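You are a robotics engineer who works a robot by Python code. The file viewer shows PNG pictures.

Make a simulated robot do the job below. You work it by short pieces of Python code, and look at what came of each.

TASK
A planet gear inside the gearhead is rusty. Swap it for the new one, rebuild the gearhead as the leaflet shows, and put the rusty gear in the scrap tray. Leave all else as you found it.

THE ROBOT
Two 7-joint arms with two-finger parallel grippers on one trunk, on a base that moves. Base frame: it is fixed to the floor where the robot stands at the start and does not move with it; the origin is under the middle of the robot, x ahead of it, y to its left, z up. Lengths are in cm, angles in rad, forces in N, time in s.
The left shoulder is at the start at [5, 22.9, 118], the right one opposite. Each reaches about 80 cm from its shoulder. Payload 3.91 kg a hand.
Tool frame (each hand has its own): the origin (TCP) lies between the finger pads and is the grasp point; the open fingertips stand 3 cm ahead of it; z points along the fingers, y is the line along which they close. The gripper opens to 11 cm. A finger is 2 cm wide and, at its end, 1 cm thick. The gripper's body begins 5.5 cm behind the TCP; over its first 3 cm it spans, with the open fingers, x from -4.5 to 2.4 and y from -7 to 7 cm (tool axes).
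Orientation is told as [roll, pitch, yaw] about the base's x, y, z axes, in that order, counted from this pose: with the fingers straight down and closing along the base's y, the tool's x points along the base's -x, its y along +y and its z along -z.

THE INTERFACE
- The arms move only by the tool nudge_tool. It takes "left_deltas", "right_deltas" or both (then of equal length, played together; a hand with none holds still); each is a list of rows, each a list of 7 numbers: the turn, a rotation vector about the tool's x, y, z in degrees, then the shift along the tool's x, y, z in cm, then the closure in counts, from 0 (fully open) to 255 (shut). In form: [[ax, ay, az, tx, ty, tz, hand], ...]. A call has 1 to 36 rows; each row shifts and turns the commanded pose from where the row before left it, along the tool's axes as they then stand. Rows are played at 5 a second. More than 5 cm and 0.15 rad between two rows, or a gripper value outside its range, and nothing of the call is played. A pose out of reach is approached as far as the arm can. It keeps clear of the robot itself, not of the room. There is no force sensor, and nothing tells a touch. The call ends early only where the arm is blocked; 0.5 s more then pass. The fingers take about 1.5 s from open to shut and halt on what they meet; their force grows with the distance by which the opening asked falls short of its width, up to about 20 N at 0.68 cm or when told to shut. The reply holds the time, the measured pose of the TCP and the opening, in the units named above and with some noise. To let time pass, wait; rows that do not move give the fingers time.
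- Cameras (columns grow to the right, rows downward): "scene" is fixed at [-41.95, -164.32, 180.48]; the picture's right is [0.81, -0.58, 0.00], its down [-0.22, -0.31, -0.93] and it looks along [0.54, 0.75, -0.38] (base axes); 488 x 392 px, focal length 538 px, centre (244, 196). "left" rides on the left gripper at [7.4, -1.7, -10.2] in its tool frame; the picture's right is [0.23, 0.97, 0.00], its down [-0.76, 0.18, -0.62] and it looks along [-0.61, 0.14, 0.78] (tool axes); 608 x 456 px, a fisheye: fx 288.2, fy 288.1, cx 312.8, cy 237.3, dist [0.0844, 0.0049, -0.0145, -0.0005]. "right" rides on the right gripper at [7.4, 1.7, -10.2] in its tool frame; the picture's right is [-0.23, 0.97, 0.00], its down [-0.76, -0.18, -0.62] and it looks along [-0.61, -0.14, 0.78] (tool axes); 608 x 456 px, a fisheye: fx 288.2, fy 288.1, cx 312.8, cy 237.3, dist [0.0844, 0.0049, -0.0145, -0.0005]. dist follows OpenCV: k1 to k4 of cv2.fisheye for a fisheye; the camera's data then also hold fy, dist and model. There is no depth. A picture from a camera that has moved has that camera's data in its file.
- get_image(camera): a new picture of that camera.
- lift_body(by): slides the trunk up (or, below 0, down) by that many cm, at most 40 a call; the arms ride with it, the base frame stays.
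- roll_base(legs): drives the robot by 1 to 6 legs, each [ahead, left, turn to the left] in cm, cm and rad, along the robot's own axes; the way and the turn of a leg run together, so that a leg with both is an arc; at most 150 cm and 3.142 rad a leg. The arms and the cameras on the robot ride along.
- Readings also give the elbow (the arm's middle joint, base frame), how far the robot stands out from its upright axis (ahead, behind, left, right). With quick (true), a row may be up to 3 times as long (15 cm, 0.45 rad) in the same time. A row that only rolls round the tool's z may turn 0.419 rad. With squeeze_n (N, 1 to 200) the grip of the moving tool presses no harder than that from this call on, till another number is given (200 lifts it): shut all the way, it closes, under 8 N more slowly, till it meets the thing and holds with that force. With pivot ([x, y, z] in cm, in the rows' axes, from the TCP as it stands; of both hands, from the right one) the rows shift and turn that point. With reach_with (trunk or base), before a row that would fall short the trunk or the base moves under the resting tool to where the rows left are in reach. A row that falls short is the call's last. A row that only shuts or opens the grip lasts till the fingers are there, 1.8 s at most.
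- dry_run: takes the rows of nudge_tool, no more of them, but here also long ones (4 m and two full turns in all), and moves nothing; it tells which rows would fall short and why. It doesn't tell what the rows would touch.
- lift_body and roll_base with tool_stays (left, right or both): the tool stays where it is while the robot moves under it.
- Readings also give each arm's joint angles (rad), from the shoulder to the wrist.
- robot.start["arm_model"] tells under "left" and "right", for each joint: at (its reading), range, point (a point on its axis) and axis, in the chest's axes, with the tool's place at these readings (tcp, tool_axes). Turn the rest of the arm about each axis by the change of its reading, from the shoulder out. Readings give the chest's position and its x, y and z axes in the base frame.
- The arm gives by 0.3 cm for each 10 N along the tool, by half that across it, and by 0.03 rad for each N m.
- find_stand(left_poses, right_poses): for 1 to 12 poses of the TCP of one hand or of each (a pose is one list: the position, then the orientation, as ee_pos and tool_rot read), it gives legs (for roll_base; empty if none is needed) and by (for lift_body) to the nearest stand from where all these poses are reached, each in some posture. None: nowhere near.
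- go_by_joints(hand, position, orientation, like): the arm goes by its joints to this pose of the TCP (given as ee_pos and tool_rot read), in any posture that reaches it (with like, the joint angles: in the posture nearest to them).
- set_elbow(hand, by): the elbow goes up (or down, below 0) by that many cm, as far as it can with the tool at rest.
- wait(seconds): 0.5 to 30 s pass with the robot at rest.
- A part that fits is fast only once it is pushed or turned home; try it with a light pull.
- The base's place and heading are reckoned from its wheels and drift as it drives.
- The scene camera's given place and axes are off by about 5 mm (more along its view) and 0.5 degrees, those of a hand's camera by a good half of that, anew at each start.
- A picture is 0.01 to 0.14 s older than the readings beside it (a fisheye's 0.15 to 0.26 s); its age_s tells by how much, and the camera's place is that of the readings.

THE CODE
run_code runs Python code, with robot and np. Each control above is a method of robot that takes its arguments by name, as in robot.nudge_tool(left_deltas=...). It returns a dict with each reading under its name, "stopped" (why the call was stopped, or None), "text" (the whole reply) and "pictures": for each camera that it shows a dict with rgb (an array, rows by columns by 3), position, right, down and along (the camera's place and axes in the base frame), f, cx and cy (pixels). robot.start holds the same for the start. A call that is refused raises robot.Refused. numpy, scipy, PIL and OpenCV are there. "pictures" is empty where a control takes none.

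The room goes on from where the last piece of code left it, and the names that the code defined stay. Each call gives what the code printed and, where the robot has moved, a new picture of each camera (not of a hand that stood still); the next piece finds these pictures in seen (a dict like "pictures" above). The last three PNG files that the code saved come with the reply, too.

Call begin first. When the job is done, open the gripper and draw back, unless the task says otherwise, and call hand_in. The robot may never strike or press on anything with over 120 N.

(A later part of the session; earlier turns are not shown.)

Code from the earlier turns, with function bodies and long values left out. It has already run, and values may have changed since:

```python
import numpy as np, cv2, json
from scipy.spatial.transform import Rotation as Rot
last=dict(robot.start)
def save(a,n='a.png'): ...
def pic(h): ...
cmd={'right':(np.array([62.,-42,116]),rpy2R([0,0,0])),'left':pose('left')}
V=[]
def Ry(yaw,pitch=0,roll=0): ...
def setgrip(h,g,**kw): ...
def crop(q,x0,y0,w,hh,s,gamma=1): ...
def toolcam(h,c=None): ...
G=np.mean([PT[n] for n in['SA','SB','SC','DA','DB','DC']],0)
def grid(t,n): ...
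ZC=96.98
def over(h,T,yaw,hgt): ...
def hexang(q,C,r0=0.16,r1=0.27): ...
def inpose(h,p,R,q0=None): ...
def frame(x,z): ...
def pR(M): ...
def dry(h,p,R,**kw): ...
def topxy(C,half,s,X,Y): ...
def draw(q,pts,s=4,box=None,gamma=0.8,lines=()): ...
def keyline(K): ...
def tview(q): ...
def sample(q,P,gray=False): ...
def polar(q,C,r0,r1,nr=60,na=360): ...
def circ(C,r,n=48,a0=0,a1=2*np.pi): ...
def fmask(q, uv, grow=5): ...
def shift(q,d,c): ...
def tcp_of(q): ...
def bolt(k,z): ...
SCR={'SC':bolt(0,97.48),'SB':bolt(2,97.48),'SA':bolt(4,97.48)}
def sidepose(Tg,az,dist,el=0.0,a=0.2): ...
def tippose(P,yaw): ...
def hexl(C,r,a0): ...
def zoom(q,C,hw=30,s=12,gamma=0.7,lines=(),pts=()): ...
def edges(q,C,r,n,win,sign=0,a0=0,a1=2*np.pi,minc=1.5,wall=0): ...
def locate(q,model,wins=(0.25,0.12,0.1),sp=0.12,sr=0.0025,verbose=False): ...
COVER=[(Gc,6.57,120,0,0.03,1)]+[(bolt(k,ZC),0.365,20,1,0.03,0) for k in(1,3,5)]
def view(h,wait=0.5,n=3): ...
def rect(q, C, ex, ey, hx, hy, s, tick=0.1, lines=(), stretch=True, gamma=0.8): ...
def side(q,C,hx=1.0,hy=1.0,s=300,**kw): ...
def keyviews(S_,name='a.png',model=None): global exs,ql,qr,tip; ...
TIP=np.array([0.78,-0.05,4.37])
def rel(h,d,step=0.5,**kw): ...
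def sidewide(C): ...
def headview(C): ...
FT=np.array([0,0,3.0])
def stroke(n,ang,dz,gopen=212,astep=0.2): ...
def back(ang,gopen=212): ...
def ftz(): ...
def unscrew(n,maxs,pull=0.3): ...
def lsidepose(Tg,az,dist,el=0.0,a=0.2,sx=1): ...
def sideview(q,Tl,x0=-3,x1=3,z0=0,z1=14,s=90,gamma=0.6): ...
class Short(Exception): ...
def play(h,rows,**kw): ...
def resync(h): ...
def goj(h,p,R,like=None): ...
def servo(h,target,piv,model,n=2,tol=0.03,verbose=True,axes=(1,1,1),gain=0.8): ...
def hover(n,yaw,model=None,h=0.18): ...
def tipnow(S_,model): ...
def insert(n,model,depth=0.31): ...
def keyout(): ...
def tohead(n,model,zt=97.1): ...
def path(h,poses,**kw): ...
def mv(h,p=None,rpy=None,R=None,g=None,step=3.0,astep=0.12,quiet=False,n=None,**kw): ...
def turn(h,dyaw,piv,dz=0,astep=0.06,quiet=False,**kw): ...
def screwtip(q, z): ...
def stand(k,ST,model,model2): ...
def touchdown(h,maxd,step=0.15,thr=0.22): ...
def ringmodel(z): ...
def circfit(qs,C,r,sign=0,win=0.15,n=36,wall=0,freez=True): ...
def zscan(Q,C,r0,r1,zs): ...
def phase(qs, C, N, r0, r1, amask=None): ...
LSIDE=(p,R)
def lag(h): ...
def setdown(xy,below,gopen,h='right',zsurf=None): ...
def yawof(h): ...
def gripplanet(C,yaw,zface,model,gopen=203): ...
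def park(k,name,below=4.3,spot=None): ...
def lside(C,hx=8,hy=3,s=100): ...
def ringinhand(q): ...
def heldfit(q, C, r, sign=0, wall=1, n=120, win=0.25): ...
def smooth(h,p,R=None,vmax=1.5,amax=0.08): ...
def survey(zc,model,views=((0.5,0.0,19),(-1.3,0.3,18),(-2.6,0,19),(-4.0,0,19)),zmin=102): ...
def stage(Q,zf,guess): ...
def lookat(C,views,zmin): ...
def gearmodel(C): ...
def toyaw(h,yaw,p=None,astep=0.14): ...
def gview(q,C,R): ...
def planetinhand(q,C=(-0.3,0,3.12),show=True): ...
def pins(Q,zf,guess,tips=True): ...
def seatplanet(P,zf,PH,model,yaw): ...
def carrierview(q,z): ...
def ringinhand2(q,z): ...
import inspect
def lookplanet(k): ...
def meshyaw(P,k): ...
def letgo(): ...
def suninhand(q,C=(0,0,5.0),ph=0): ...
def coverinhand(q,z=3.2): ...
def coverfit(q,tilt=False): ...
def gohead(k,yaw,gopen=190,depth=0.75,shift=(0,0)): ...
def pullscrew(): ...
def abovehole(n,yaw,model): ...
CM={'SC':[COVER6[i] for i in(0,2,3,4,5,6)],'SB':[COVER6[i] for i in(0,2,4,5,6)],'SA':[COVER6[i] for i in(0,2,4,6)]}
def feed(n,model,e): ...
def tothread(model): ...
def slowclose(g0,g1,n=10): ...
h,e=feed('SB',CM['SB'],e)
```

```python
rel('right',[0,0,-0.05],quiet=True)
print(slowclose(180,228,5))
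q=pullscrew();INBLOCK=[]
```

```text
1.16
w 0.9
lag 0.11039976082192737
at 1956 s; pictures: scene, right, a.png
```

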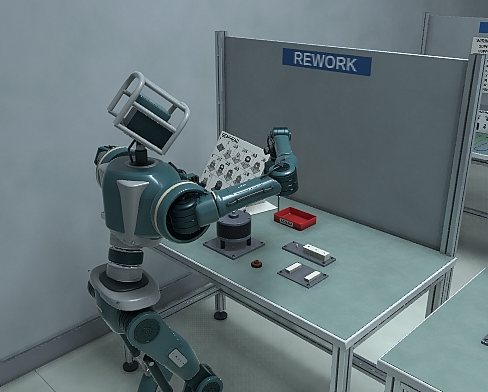

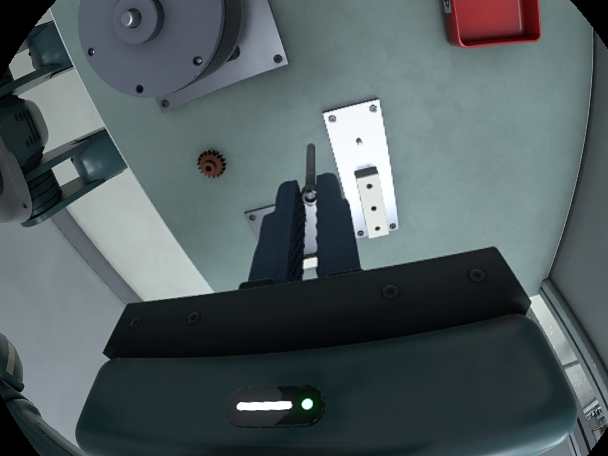

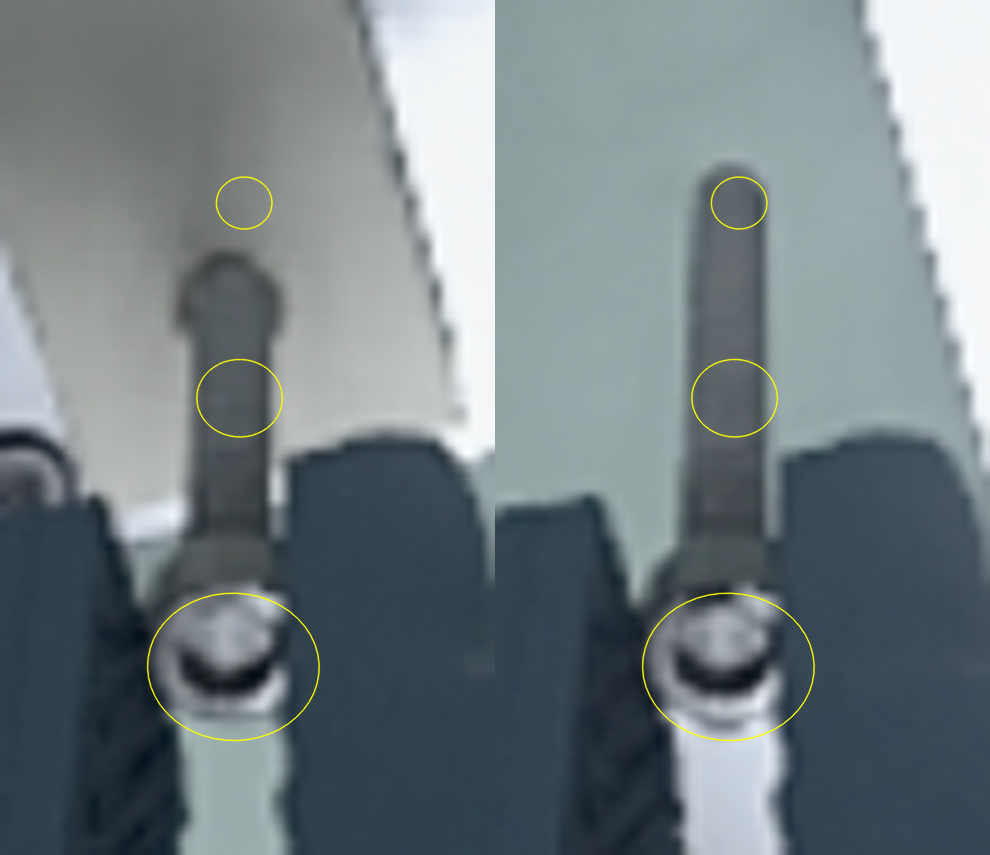

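```python
ST=np.array([0.08,-0.06,9.9]);SHD=np.array([0.1,0,2.33])
mv('right',[*cmd['right'][0][:2],113],quiet=True)
q,e=abovehole('SA',-1.93,CM['SA'])
```

```text
servo err [ 0.005 -0.038 -0.183]
servo err [ 0.024 -0.07   0.02 ]
servo err [0.08  0.065 0.085]
servo err [ 0.032 -0.011  0.074]
servo err [-0.053  0.043 -0.017]
servo err [-0.027 -0.092 -0.038]
at 1965 s; pictures: scene, right, a.png
```

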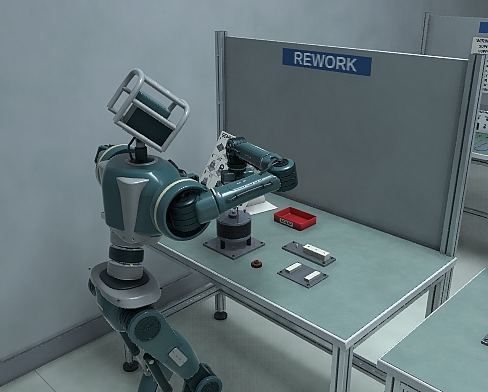

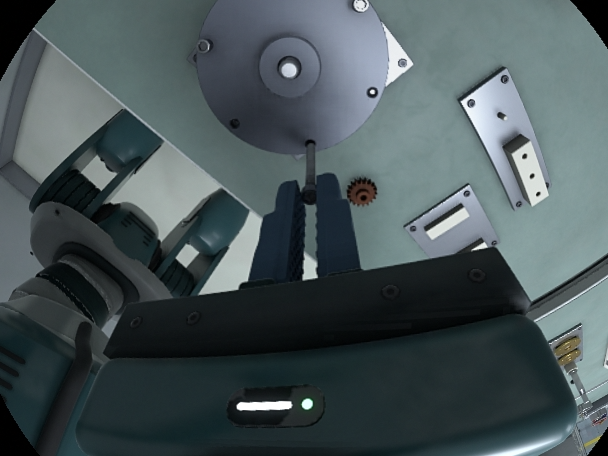

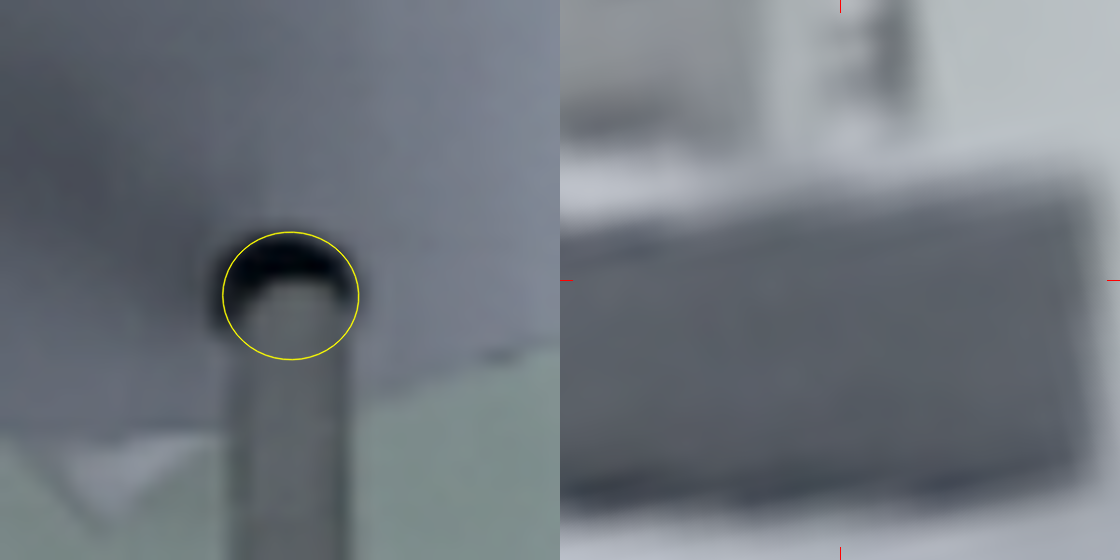

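```python
q,e=servo('right',np.array([*SCR['SA'][:2],ZC+0.3]),ST,CM['SA'],n=2,tol=0.05)
h,e=feed('SA',CM['SA'],e)
if h<-6.1:
    tothread(CM['SA'])
    setgrip('right',208);rel('right',[0,0,2.5],step=0.5,quiet=True)
```

```text
servo err [-0.027 -0.097 -0.039]
servo err [-0.052  0.062  0.056]
servo err [ 0.026  0.002 -0.031]
aim -0.3 off [ 0.067 -0.006  0.021] lag -0.00 0.9
aim -0.9 off [ 0.1   -0.054 -0.025] lag -0.10 0.89
aim -1.6 off [ 0.044 -0.023 -0.001] lag 0.00 0.89
aim -2.6 off [-0.003  0.034 -0.035] lag -0.07 0.89
aim -3.5 off [0.044 0.079 0.096] lag 0.07 0.89
aim -4.0 off [-0.002 -0.092 -0.088] lag 0.03 0.89
aim -5.0 off [0.044 0.016 0.112] lag 0.12 0.89
aim -6.0 off [-0.009  0.045 -0.102] lag -0.04 0.89
aim -6.3 off [ 0.077 -0.003  0.098] lag 0.01 0.89
lag, fingertip z [(-0.05, 97.55), (-0.04, 97.43), (0.14, 97.44)]
at 1993 s; pictures: scene, right, a.png
```

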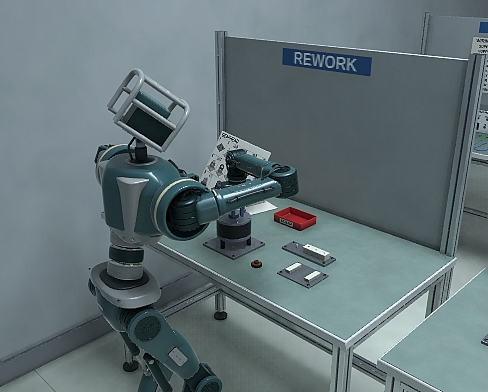

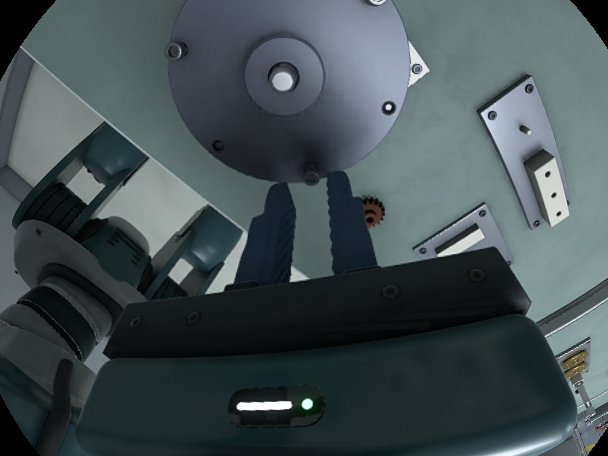

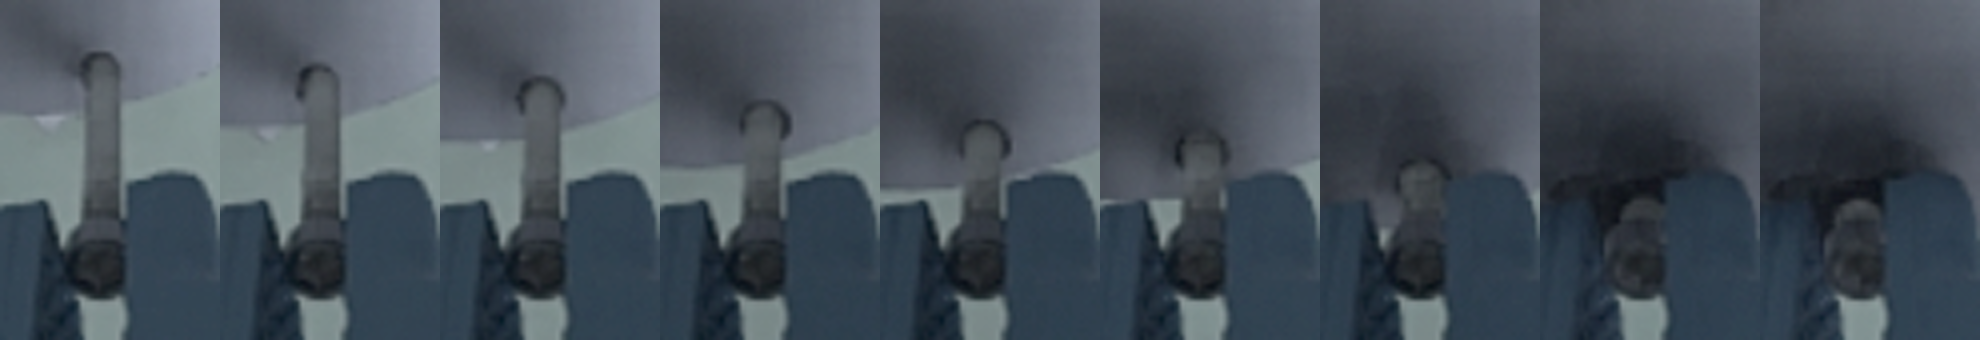

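```python
def toheadcw(n,model,zt=97.25):
    setgrip('right',208)
    mv('right',[*cmd['right'][0][:2],max(103.5,cmd['right'][0][2])],quiet=True)
    toyaw('right',-0.5,[*SCR[n][:2],103.5])
    turn('right',last['right_joint angles'][6]+2.7,FT,astep=0.3)
    mv('right',[*SCR[n][:2],zt+4.2],step=1,quiet=True)
    servo('right',np.array([*SCR[n][:2],zt+1.2]),FT,model,n=1)
    rel('right',[0,0,-1.2],step=0.3,quiet=True)
    return servo('right',np.array([*SCR[n][:2],zt]),FT,model,n=1,tol=0.05)
TURNS={'SA':0,'SB':0,'SC':0}
def firststroke(n):
    w=setgrip('right',255);rel('right',[0,0,-0.08],quiet=True)
    turn('right',-5.4,FT,dz=-0.086,astep=0.2);TURNS[n]+=-5.4
    z0,q0=ftz();rel('right',[0,0,0.33],step=0.1,quiet=True);z1,q1=ftz();l=lag('right')
    print('w',w,'z0 %.2f rose %.2f lag %.2f'%(z0,z1-z0,l));rel('right',[0,0,-0.25],step=0.15,quiet=True)
    save(np.hstack([crop(x,270,150,80,80,6,0.6) for x in(q0,q1)]))
q,e=toheadcw('SA',COVER)
firststroke('SA')
```

```text
yaw 1.076 err [ 0.069 -0.056  0.046] [-3.002  2.919  0.933] w 2.0 q7 -2.702
servo err [ 0.055 -0.058 -0.017]
servo err [-0.02   0.024 -0.052]
servo err [ 0.055 -0.013  0.002]
servo err [-0.011  0.02   0.014]
yaw 1.959 err [-0.018 -0.053  0.116] [-5.134 -0.9    0.796] w 0.87 q7 2.704
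w 0.87 z0 97.13 rose 0.08 lag -0.19
at 2014 s; pictures: scene, right, a.png
```

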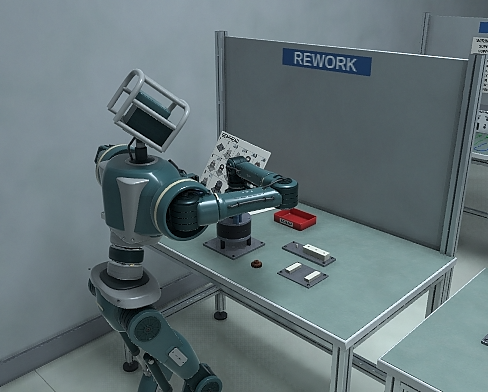

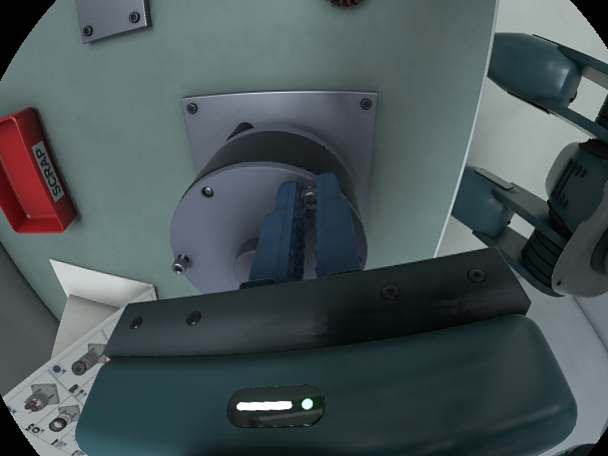

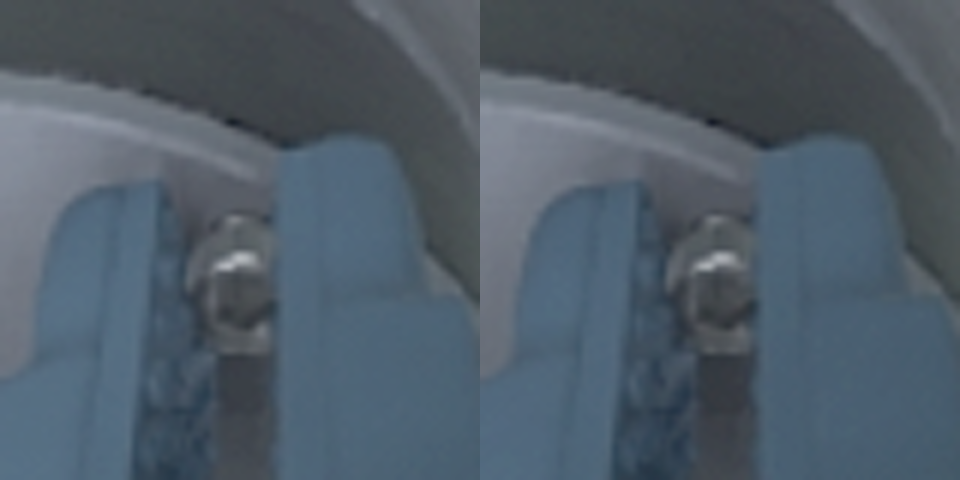

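```python
def spin(n,k,ang=5.4,dz0=0.086):
    tl=[]
    for i in range(k):
        setgrip('right',212);turn('right',ang,FT,dz=dz0 if i==0 else 0.086,astep=0.4,quiet=True)
        w=setgrip('right',255);q0=pic('right')
        turn('right',-ang,FT,dz=-0.086*ang/5.4,astep=0.2);TURNS[n]-=ang
        z,q1=ftz();print(n,'turns %.2f'%(TURNS[n]/2/np.pi),'ft z %.2f'%z,'lag %.2f'%lag('right'))
        tl+= [np.vstack([crop(x,290,175,40,40,9,0.6) for x in(q0,q1)])]
    save(np.hstack(tl))
spin('SA',4,dz0=0.06)
```

```text
yaw 1.959 err [ 0.152 -0.003 -0.074] [-4.518  0.473 -3.206] w 0.88 q7 2.71
SA turns -1.72 ft z 97.07 lag -0.02
yaw 1.959 err [ 0.022 -0.043 -0.064] [-4.157 -0.549 -0.204] w 0.88 q7 2.705
SA turns -2.58 ft z 97.09 lag -0.03
yaw 1.959 err [ 0.022 -0.063 -0.104] [-3.184 -0.22   2.797] w 0.89 q7 2.704
SA turns -3.44 ft z 97.08 lag -0.01
yaw 1.959 err [ 0.012 -0.043 -0.034] [-7.059 -3.952 -2.198] w 0.87 q7 2.71
SA turns -4.30 ft z 97.09 lag 0.04
at 2061 s; pictures: scene, a.png
```

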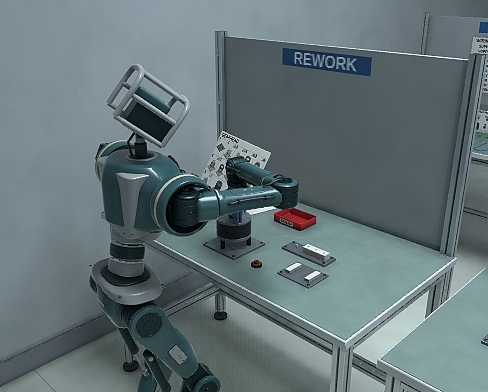

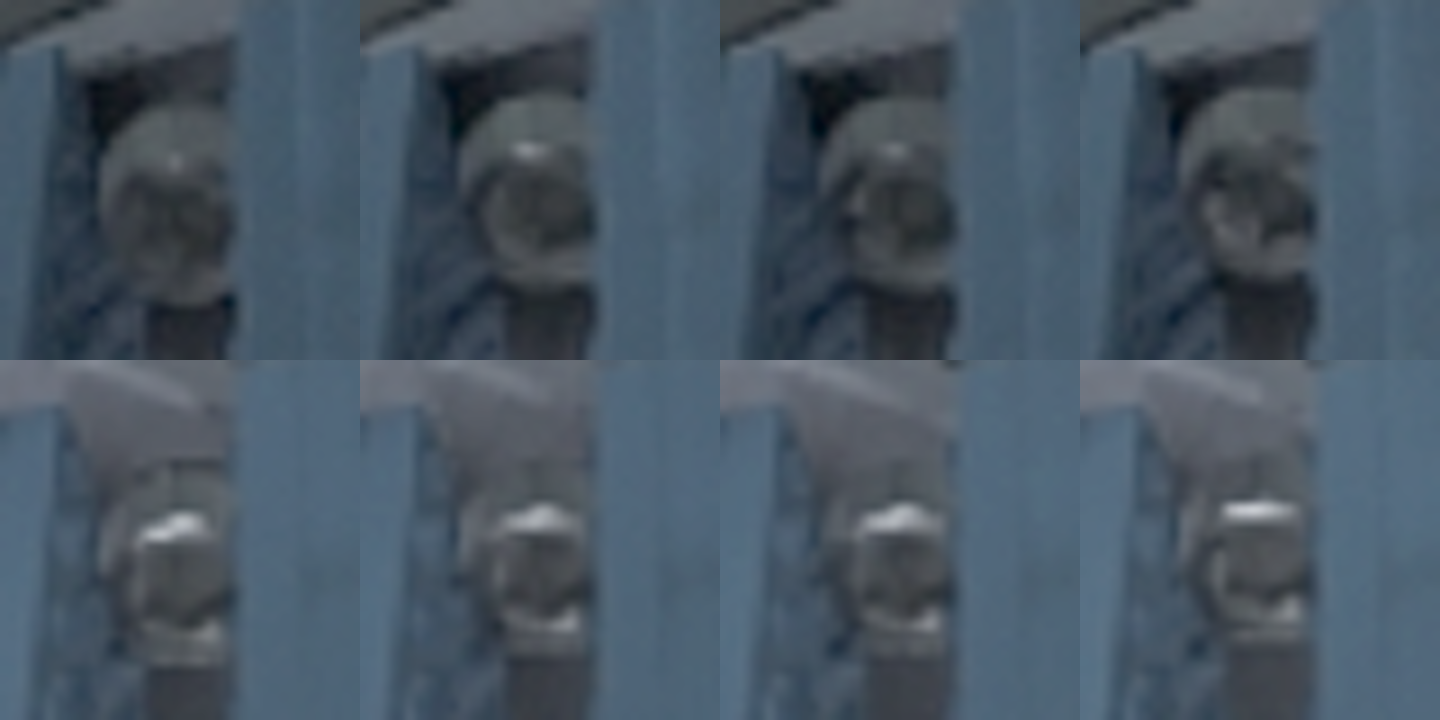

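```python
setgrip('right',208);rel('right',[0,0,3.5],step=0.6,quiet=True)
q,e=toheadcw('SC',COVER)
firststroke('SC')
```

```text
yaw 0.837 err [0.061 0.061 0.045] [-1.515  1.334  1.045] w 2.07 q7 -2.702
servo err [ 0.141  0.033 -0.128]
servo err [ 0.015 -0.014  0.008]
servo err [-0.003  0.049 -0.046]
yaw 1.720 err [0.08  0.048 0.045] [-1.277 -5.244 -5.087] w 0.85 q7 2.714
w 0.85 z0 97.09 rose 0.04 lag -0.29
at 2087 s; pictures: scene, right, a.png
```

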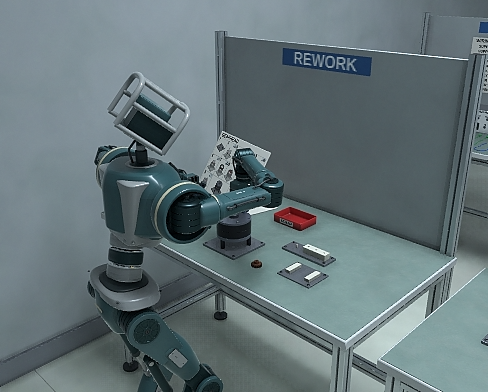

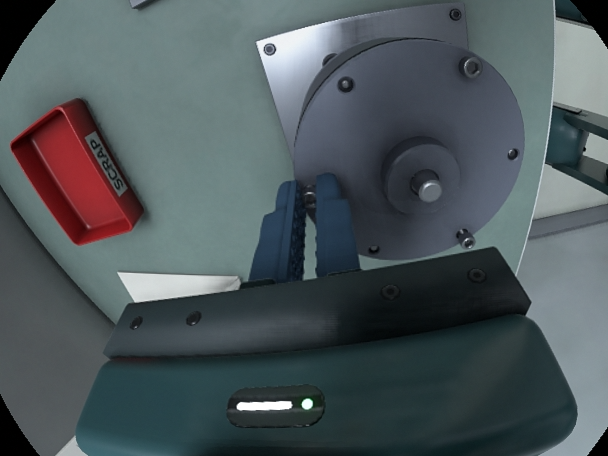

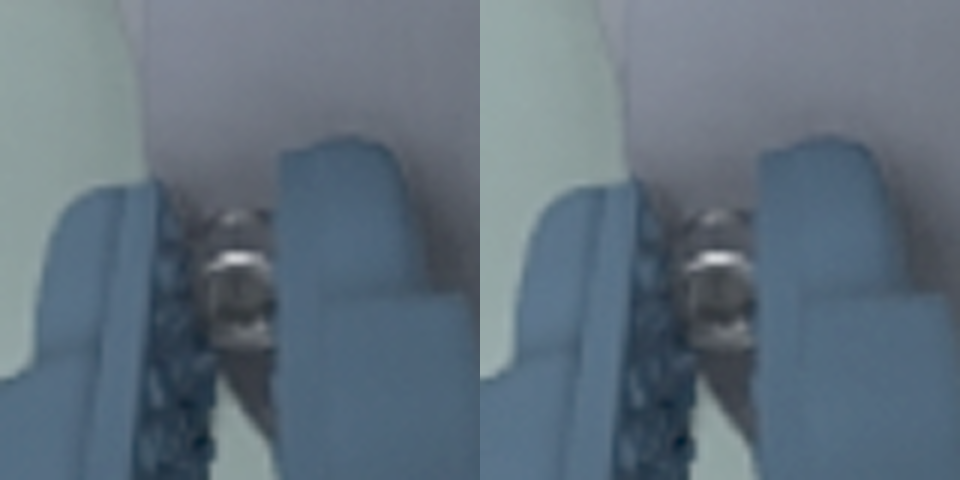

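```python
spin('SC',4,dz0=0.09)
setgrip('right',208);rel('right',[0,0,3.5],step=0.6,quiet=True)
from PIL import Image
Image.open('a.png').save('b.png')
q,e=toheadcw('SB',COVER)
firststroke('SB')
```

```text
yaw 1.720 err [ 0.07  -0.032  0.005] [-1.856 -1.294  2.909] w 0.87 q7 2.7
SC turns -1.72 ft z 97.21 lag 0.04
yaw 1.720 err [0.01  0.008 0.035] [-4.23  -5.693 -0.079] w 0.88 q7 2.707
SC turns -2.58 ft z 97.17 lag 0.04
yaw 1.720 err [ 0.1   -0.102 -0.015] [ 0.41  -2.973 -5.092] w 0.89 q7 2.71
SC turns -3.44 ft z 97.13 lag -0.02
yaw 1.720 err [ 0.08   0.018 -0.015] [-5.219 -5.842 -0.077] w 0.86 q7 2.707
SC turns -4.30 ft z 97.13 lag -0.02
yaw 1.155 err [ 0.023  0.083 -0.105] [3.523 0.613 0.049] w 1.96 q7 -2.698
servo err [ 0.109  0.037 -0.046]
servo err [-0.053  0.032 -0.026]
servo err [ 0.006  0.047 -0.032]
yaw 2.038 err [ 0.042  0.119 -0.085] [ 2.662 -3.128 -2.093] w 0.87 q7 2.704
w 0.87 z0 97.09 rose 0.01 lag -0.32
at 2159 s; pictures: scene, right, b.png, a.png
```

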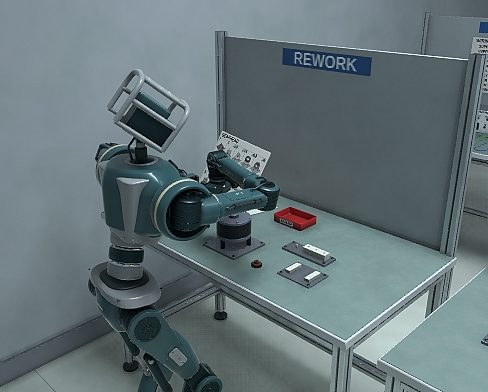

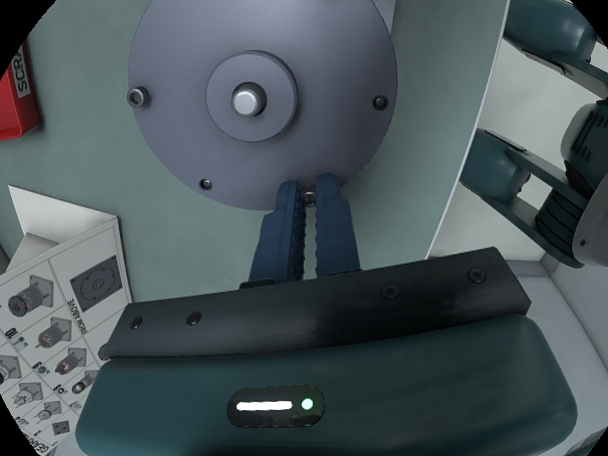

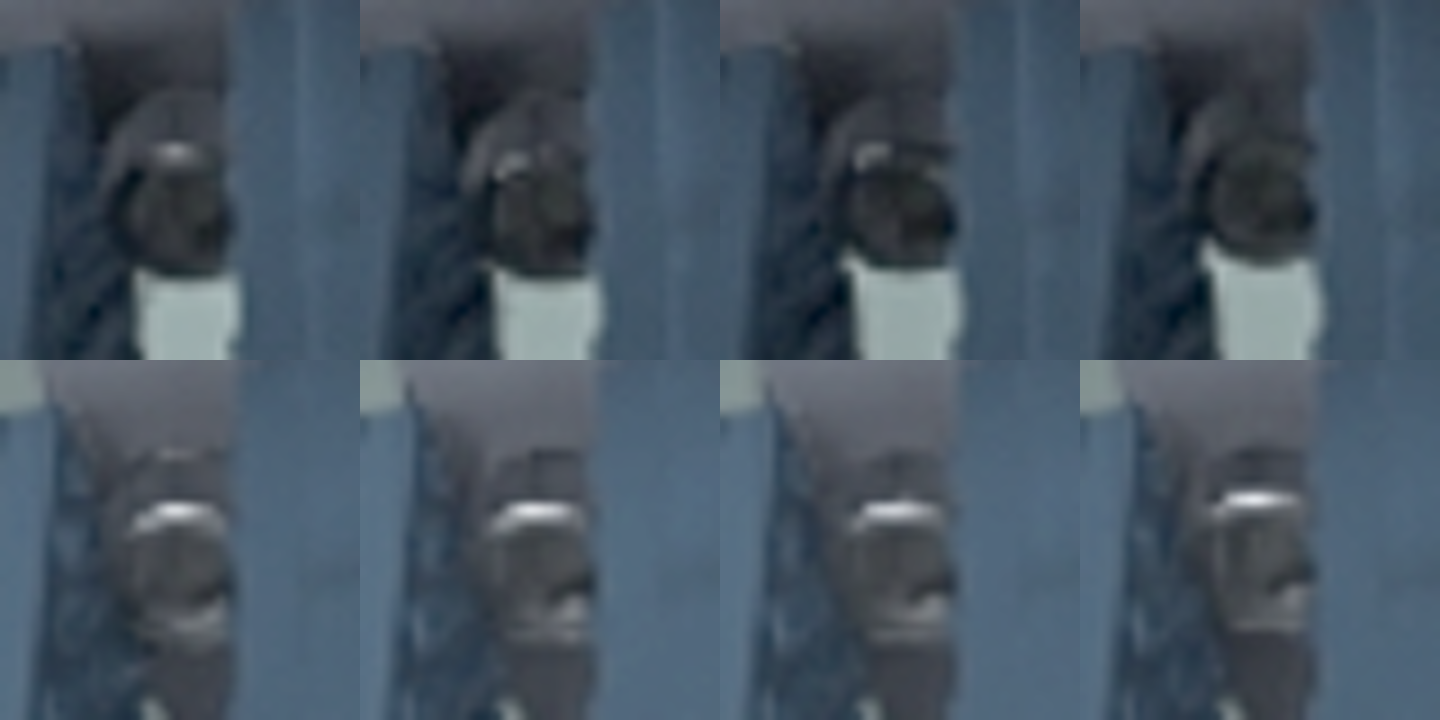

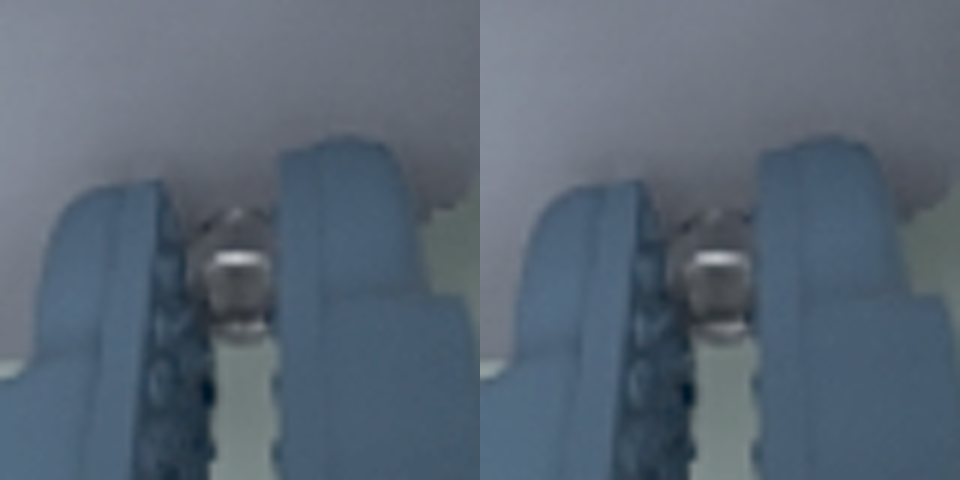

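```python
spin('SB',4,dz0=0.09)
setgrip('right',208);rel('right',[0,0,3.5],step=0.6,quiet=True)
save(lside(np.array([G[0],G[1],97.5]),7.5,1.6,120),'b.png')
def sockets(z=97.6,hgt=18.5,names=('SB','SA','SC')):
    tl=[];out={}
    for n in names:
        T=np.array([*SCR[n][:2],z]);yaw={'SB':-1.0,'SA':-1.9,'SC':-1.9}[n]
        p,R=over('right',T,yaw,hgt);toyaw('right',yaw,p);q=locate(view('right',n=5),COVER)
        x,m=circfit([q],T,0.47,0,0.1,32,freez=False);a,s=hexang(q,x[:3]);print(n,p,x,a.round(1),s.round(1));out[n]=(q,x)
        tl.append(rect(q,x[:3],np.array([0,-1.,0]),np.array([-1.,0,0]),0.8,0.8,350))
    return out,np.hstack(tl)
SO,im=sockets();save(im,'c.png')
```

```text
yaw 2.038 err [-0.018 -0.001 -0.085] [-4.04  -5.382 -2.082] w 0.89 q7 2.709
SB turns -1.72 ft z 97.14 lag 0.04
yaw 2.038 err [ 0.002 -0.021 -0.045] [-2.71  -1.352 -3.091] w 0.88 q7 2.709
SB turns -2.58 ft z 97.09 lag -0.03
yaw 2.038 err [ 0.082 -0.011 -0.165] [-2.265 -0.01  -3.092] w 0.88 q7 2.709
SB turns -3.44 ft z 97.06 lag -0.11
yaw 2.038 err [ 0.112  0.039 -0.095] [-4.495 -2.253 -2.091] w 0.92 q7 2.71
SB turns -4.30 ft z 97.07 lag 0.01
SB [ 61.076 -14.725 105.375] [58.673 -7.366 97.6    0.441] [27.3 32.2 39.  40.6 41.  40.7 40.4 40.4] [0.1 0.5 1.7 3.9 6.3 8.3 9.4 9.7]
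SA [ 55.983 -23.849 105.375] [ 60.264 -17.349  97.6     0.442] [18.9  9.1 52.7 47.6 45.9 44.8 44.5 44.4] [ 0.3  0.2  0.6  2.4  5.6 10.  14.5 17.2]
SC [ 63.848 -17.434 105.375] [ 68.109 -10.97   97.6     0.435] [ 2.1  2.5 25.2 27.7 27.6 27.3 27.  26.5] [ 0.2  0.2  0.3  2.2  5.9 10.5 14.3 15.4]
at 2219 s; pictures: scene, right, a.png, b.png, c.png
```

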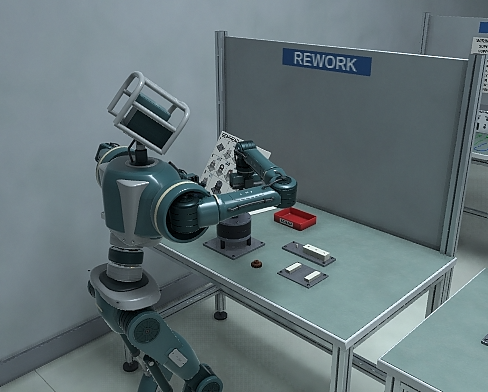

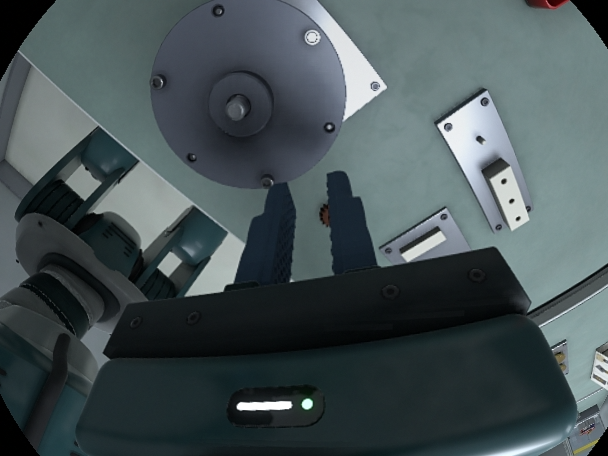

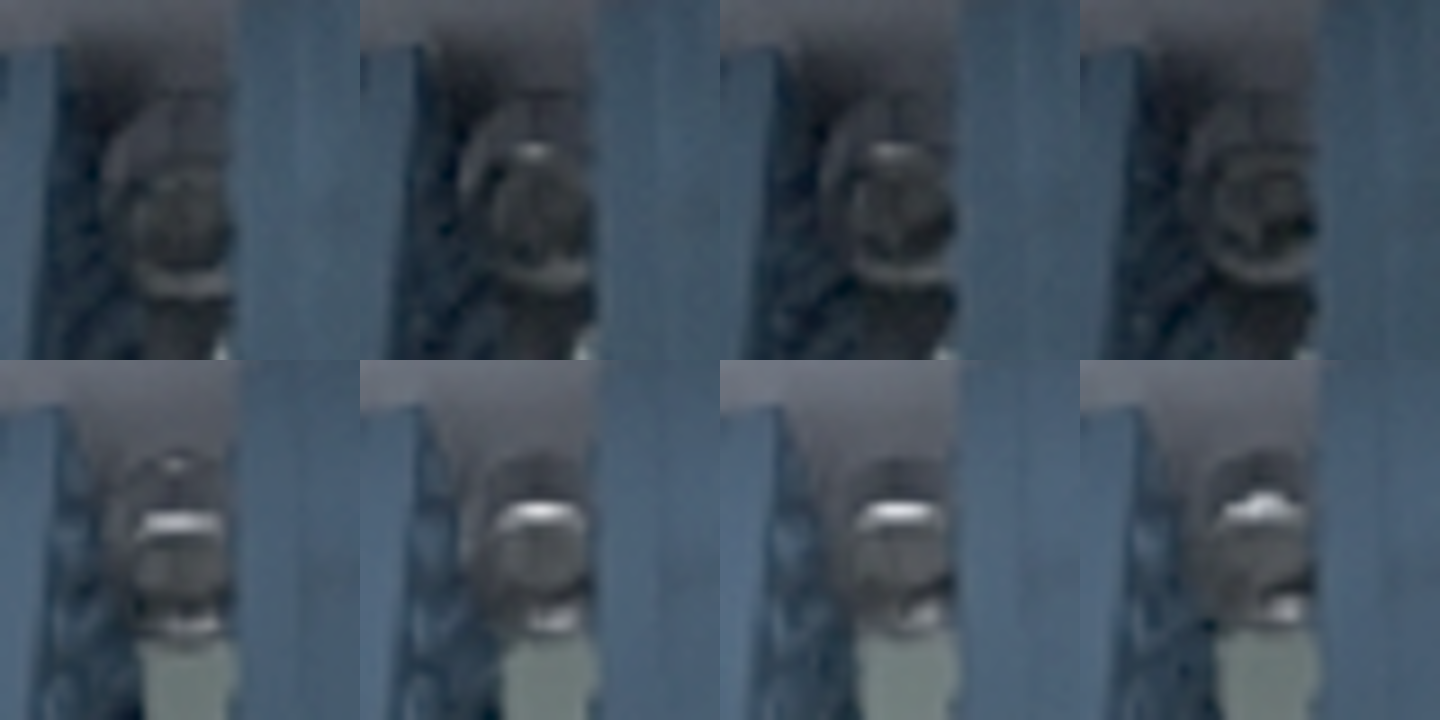

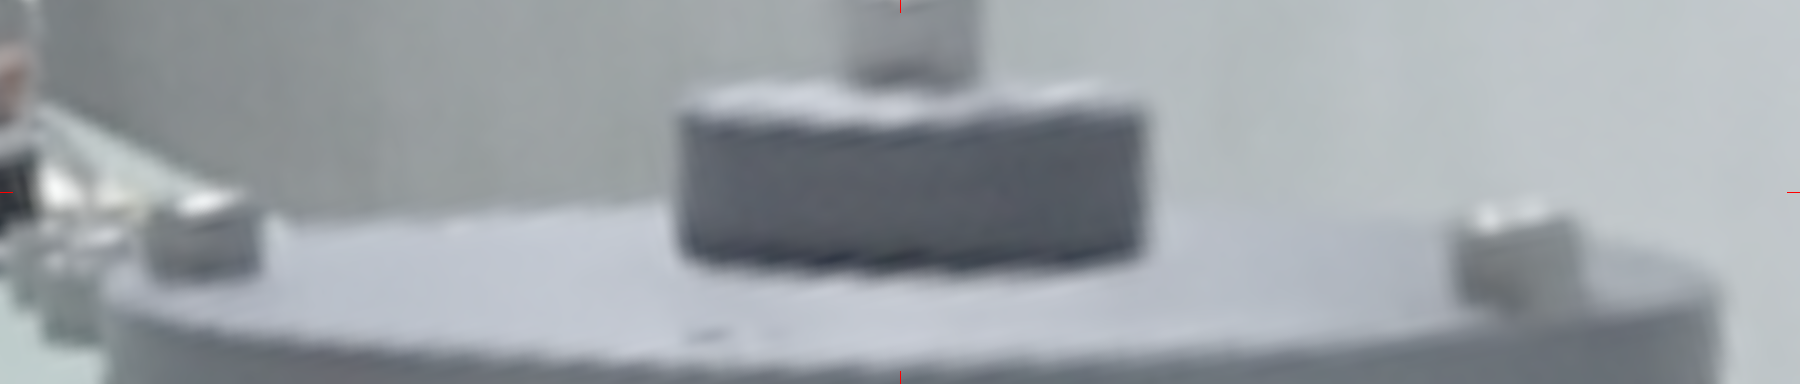

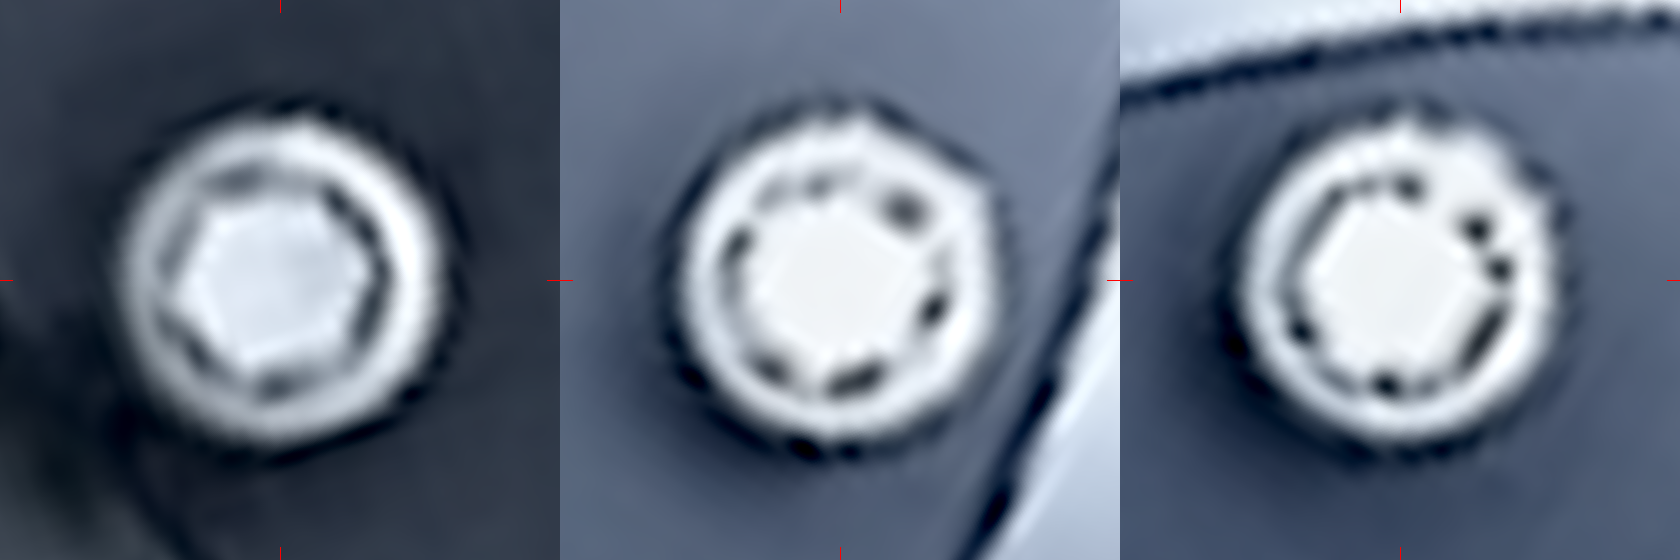

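```python
def snug(n,ang=5.4):
    toheadcw(n,COVER,97.2)
    w=setgrip('right',255)
    turn('right',-ang,FT,dz=-0.05,astep=0.15);TURNS[n]-=ang
    z,q1=ftz();print(n,'w',w,'ft z %.2f'%z,'lag %.2f'%lag('right'))
    setgrip('right',208);rel('right',[0,0,3.5],step=0.6,quiet=True)
for n in('SC','SA','SB'): snug(n)
SO,im=sockets();save(im,'c.png')
```

```text
yaw 0.830 err [ 0.03   0.042 -0.155] [ 1.447 -1.354  1.026] w 1.99 q7 -2.7
servo err [ 0.051  0.06  -0.14 ]
servo err [ 0.052  0.048 -0.002]
servo err [ 0.001 -0.001  0.047]
yaw 1.713 err [ 0.03   0.027 -0.095] [-5.26   1.274 -3.115] w 0.89 q7 2.704
SC w 0.88 ft z 97.06 lag -0.06
yaw 1.085 err [ 0.044  0.056 -0.124] [ 1.74  -0.937  2.034] w 2.0 q7 -2.702
servo err [ 0.036 -0.01   0.024]
servo err [ 0.042 -0.024 -0.054]
servo err [ 0.078 -0.036 -0.077]
servo err [-0.003  0.035 -0.059]
yaw 1.968 err [0.027 0.148 0.026] [ 2.588 -1.077 -1.105] w 0.86 q7 2.697
SA w 0.88 ft z 97.11 lag -0.00
yaw 1.158 err [-0.054 -0.008 -0.135] [ 1.518 -3.956  0.9  ] w 1.99 q7 -2.698
servo err [ 0.087 -0.004  0.003]
servo err [0.004 0.052 0.008]
servo err [-0.087 -0.008 -0.129]
servo err [ 0.013 -0.006  0.016]
yaw 2.041 err [-0.094 -0.098 -0.005] [-5.818 -4.066 -1.229] w 0.92 q7 2.693
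SB w 0.89 ft z 97.12 lag -0.04
SB [ 61.076 -14.725 105.375] [58.679 -7.363 97.6    0.434] [ 1.7 57.1  9.6 16.3 16.8 16.3 15.6 15.2] [ 0.5  0.9  0.9  3.2  6.3  8.5 10.1 11.1]
SA [ 55.983 -23.849 105.375] [ 60.273 -17.356  97.6     0.441] [31.2 31.9  0.7  2.7  3.3  3.7  3.8  3.8] [ 0.5  0.8  0.2  3.   7.2 11.5 15.4 18.3]
SC [ 63.848 -17.434 105.375] [ 68.11  -10.971  97.6     0.437] [53.1 57.  56.6 54.8 54.1 53.9 53.6 53.2] [ 0.2  0.8  1.   1.7  4.   8.3 13.3 17.4]
at 2304 s; pictures: scene, c.png
```

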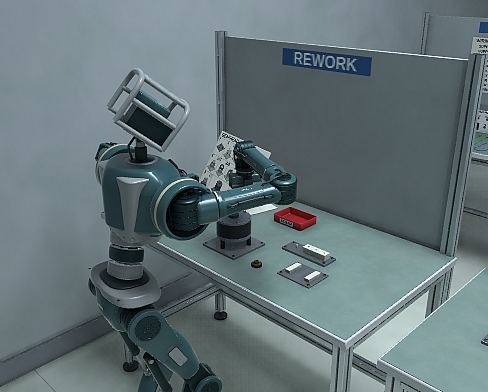

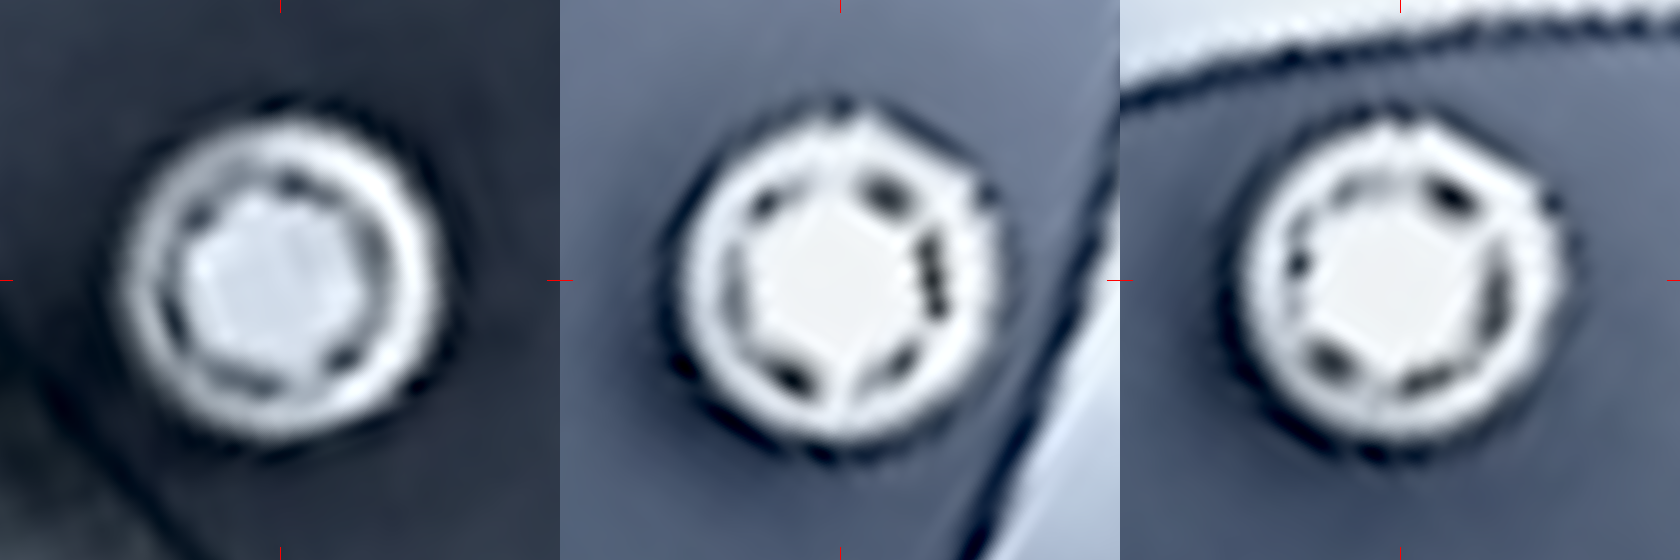

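```python
toyaw('right',-1.5,[62,-42,110])
setgrip('right',255)
mv('left',LSIDE[0]+[0,6,5],step=1.5,quiet=True)
mv('left',[60,14,110],R=Ry(2.9),step=2,astep=0.1)
mv('left',R=Ry(1.5),astep=0.12)
q=view('left');print(last['left_joint angles'])
tq=tview(q)
save(draw(tq,[TIP],8,(270,130,90,90),0.6,lines=[circ(TIP,0.28)]))
```

```text
left [60.1, 14.08, 110.01] [0.001, -0.002, 2.898] w 0.45 err [0.098 0.081 0.011] [-0.     0.002 -0.002]
left [60.14, 13.98, 110.06] [0.001, 0.002, 1.5] w 0.45 err [ 0.138 -0.019  0.061] [-0.002  0.001 -0.   ]
[1.536, 1.201, -1.203, 2.026, -1.429, 1.876, -0.791]
at 2315 s; pictures: scene, right, left, a.png
```

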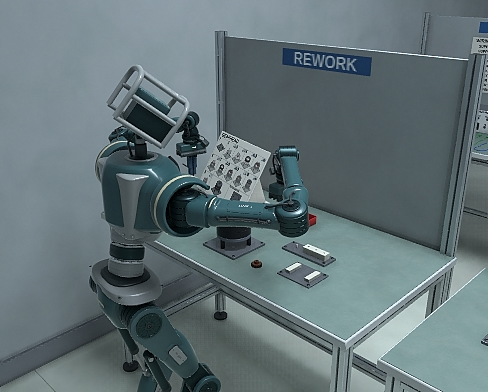

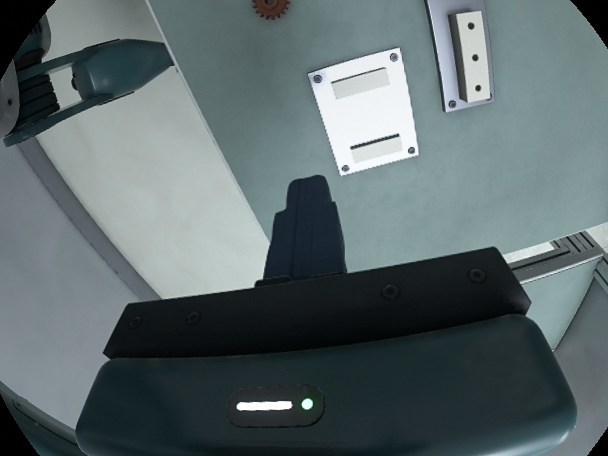

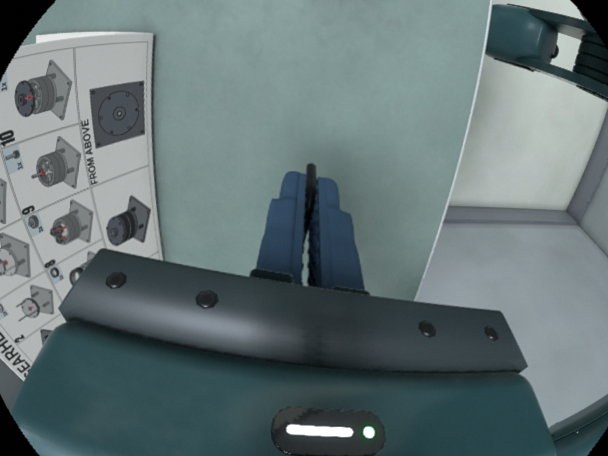

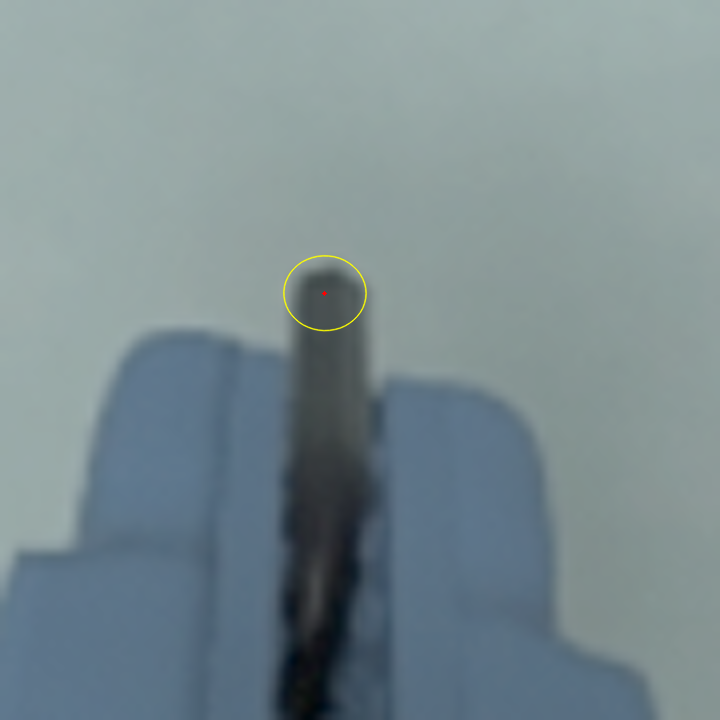

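```python
RS=sidepose([G[0]+1,G[1],97.8],np.radians(100),30,0.05)
print(RS[0],RS[0]+RS[1]@FT,np.degrees(Rot.from_matrix(cmd['right'][1].T@RS[1]).magnitude()))
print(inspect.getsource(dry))
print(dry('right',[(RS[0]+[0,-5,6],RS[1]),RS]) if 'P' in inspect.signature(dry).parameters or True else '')
```

```text
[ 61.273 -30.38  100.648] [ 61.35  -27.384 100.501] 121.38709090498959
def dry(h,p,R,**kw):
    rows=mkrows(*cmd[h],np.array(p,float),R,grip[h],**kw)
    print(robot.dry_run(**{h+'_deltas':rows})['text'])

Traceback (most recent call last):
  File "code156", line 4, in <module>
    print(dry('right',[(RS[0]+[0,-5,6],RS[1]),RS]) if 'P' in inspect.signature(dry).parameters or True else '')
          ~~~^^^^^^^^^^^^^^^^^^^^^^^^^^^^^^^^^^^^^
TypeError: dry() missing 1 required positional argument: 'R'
at 2315 s; pictures: none, as the robot has not moved
```

```python
print(RS[1],cmd['right'][1],last['right_joint angles'])
dry('right',RS[0]+[0,-5,6],RS[1])
old=[v for v in V if v['h']=='right' and abs(v['pose'][1][2,2])<0.3]
print(len(old),[(v['pose'][0],v['q']) for v in old[::max(1,len(old)//5)]]);print(old[-1]['pose'][1])
```

```text
[[ 1.     0.009  0.026]
 [-0.025 -0.049  0.998]
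 [ 0.01  -0.999 -0.049]] [[-0.071  0.997 -0.   ]
 [ 0.997  0.071  0.   ]
 [ 0.    -0.    -1.   ]] [1.611, 1.009, -1.304, 1.988, -1.429, 1.833, -0.646]
every row is in reach
31 [(array([ 62.2 , -33.91, 101.28]), [1.234, 1.084, -1.663, 1.634, -0.04, 1.204, -0.405]), (array([ 56.35, -24.9 ,  99.87]), [1.243, 1.122, -1.817, 2.087, 0.141, 0.572, -0.674]), (array([ 56.34, -24.9 ,  99.88]), [1.243, 1.122, -1.817, 2.087, 0.141, 0.572, -0.674]), (array([ 57.21, -30.56, 100.02]), [1.311, 1.234, -1.883, 2.009, 0.134, 0.775, -0.653]), (array([ 65.09, -23.67, 100.15]), [1.265, 0.923, -1.728, 1.775, 0.094, 0.681, -0.506]), (array([ 54.86, -24.53, 100.14]), [1.059, 1.178, -1.639, 2.196, 0.145, 0.449, -0.709])]
[[ 0.993  0.005  0.116]
 [-0.115 -0.033  0.993]
 [ 0.009 -0.999 -0.032]]
at 2315 s; pictures: scene
```

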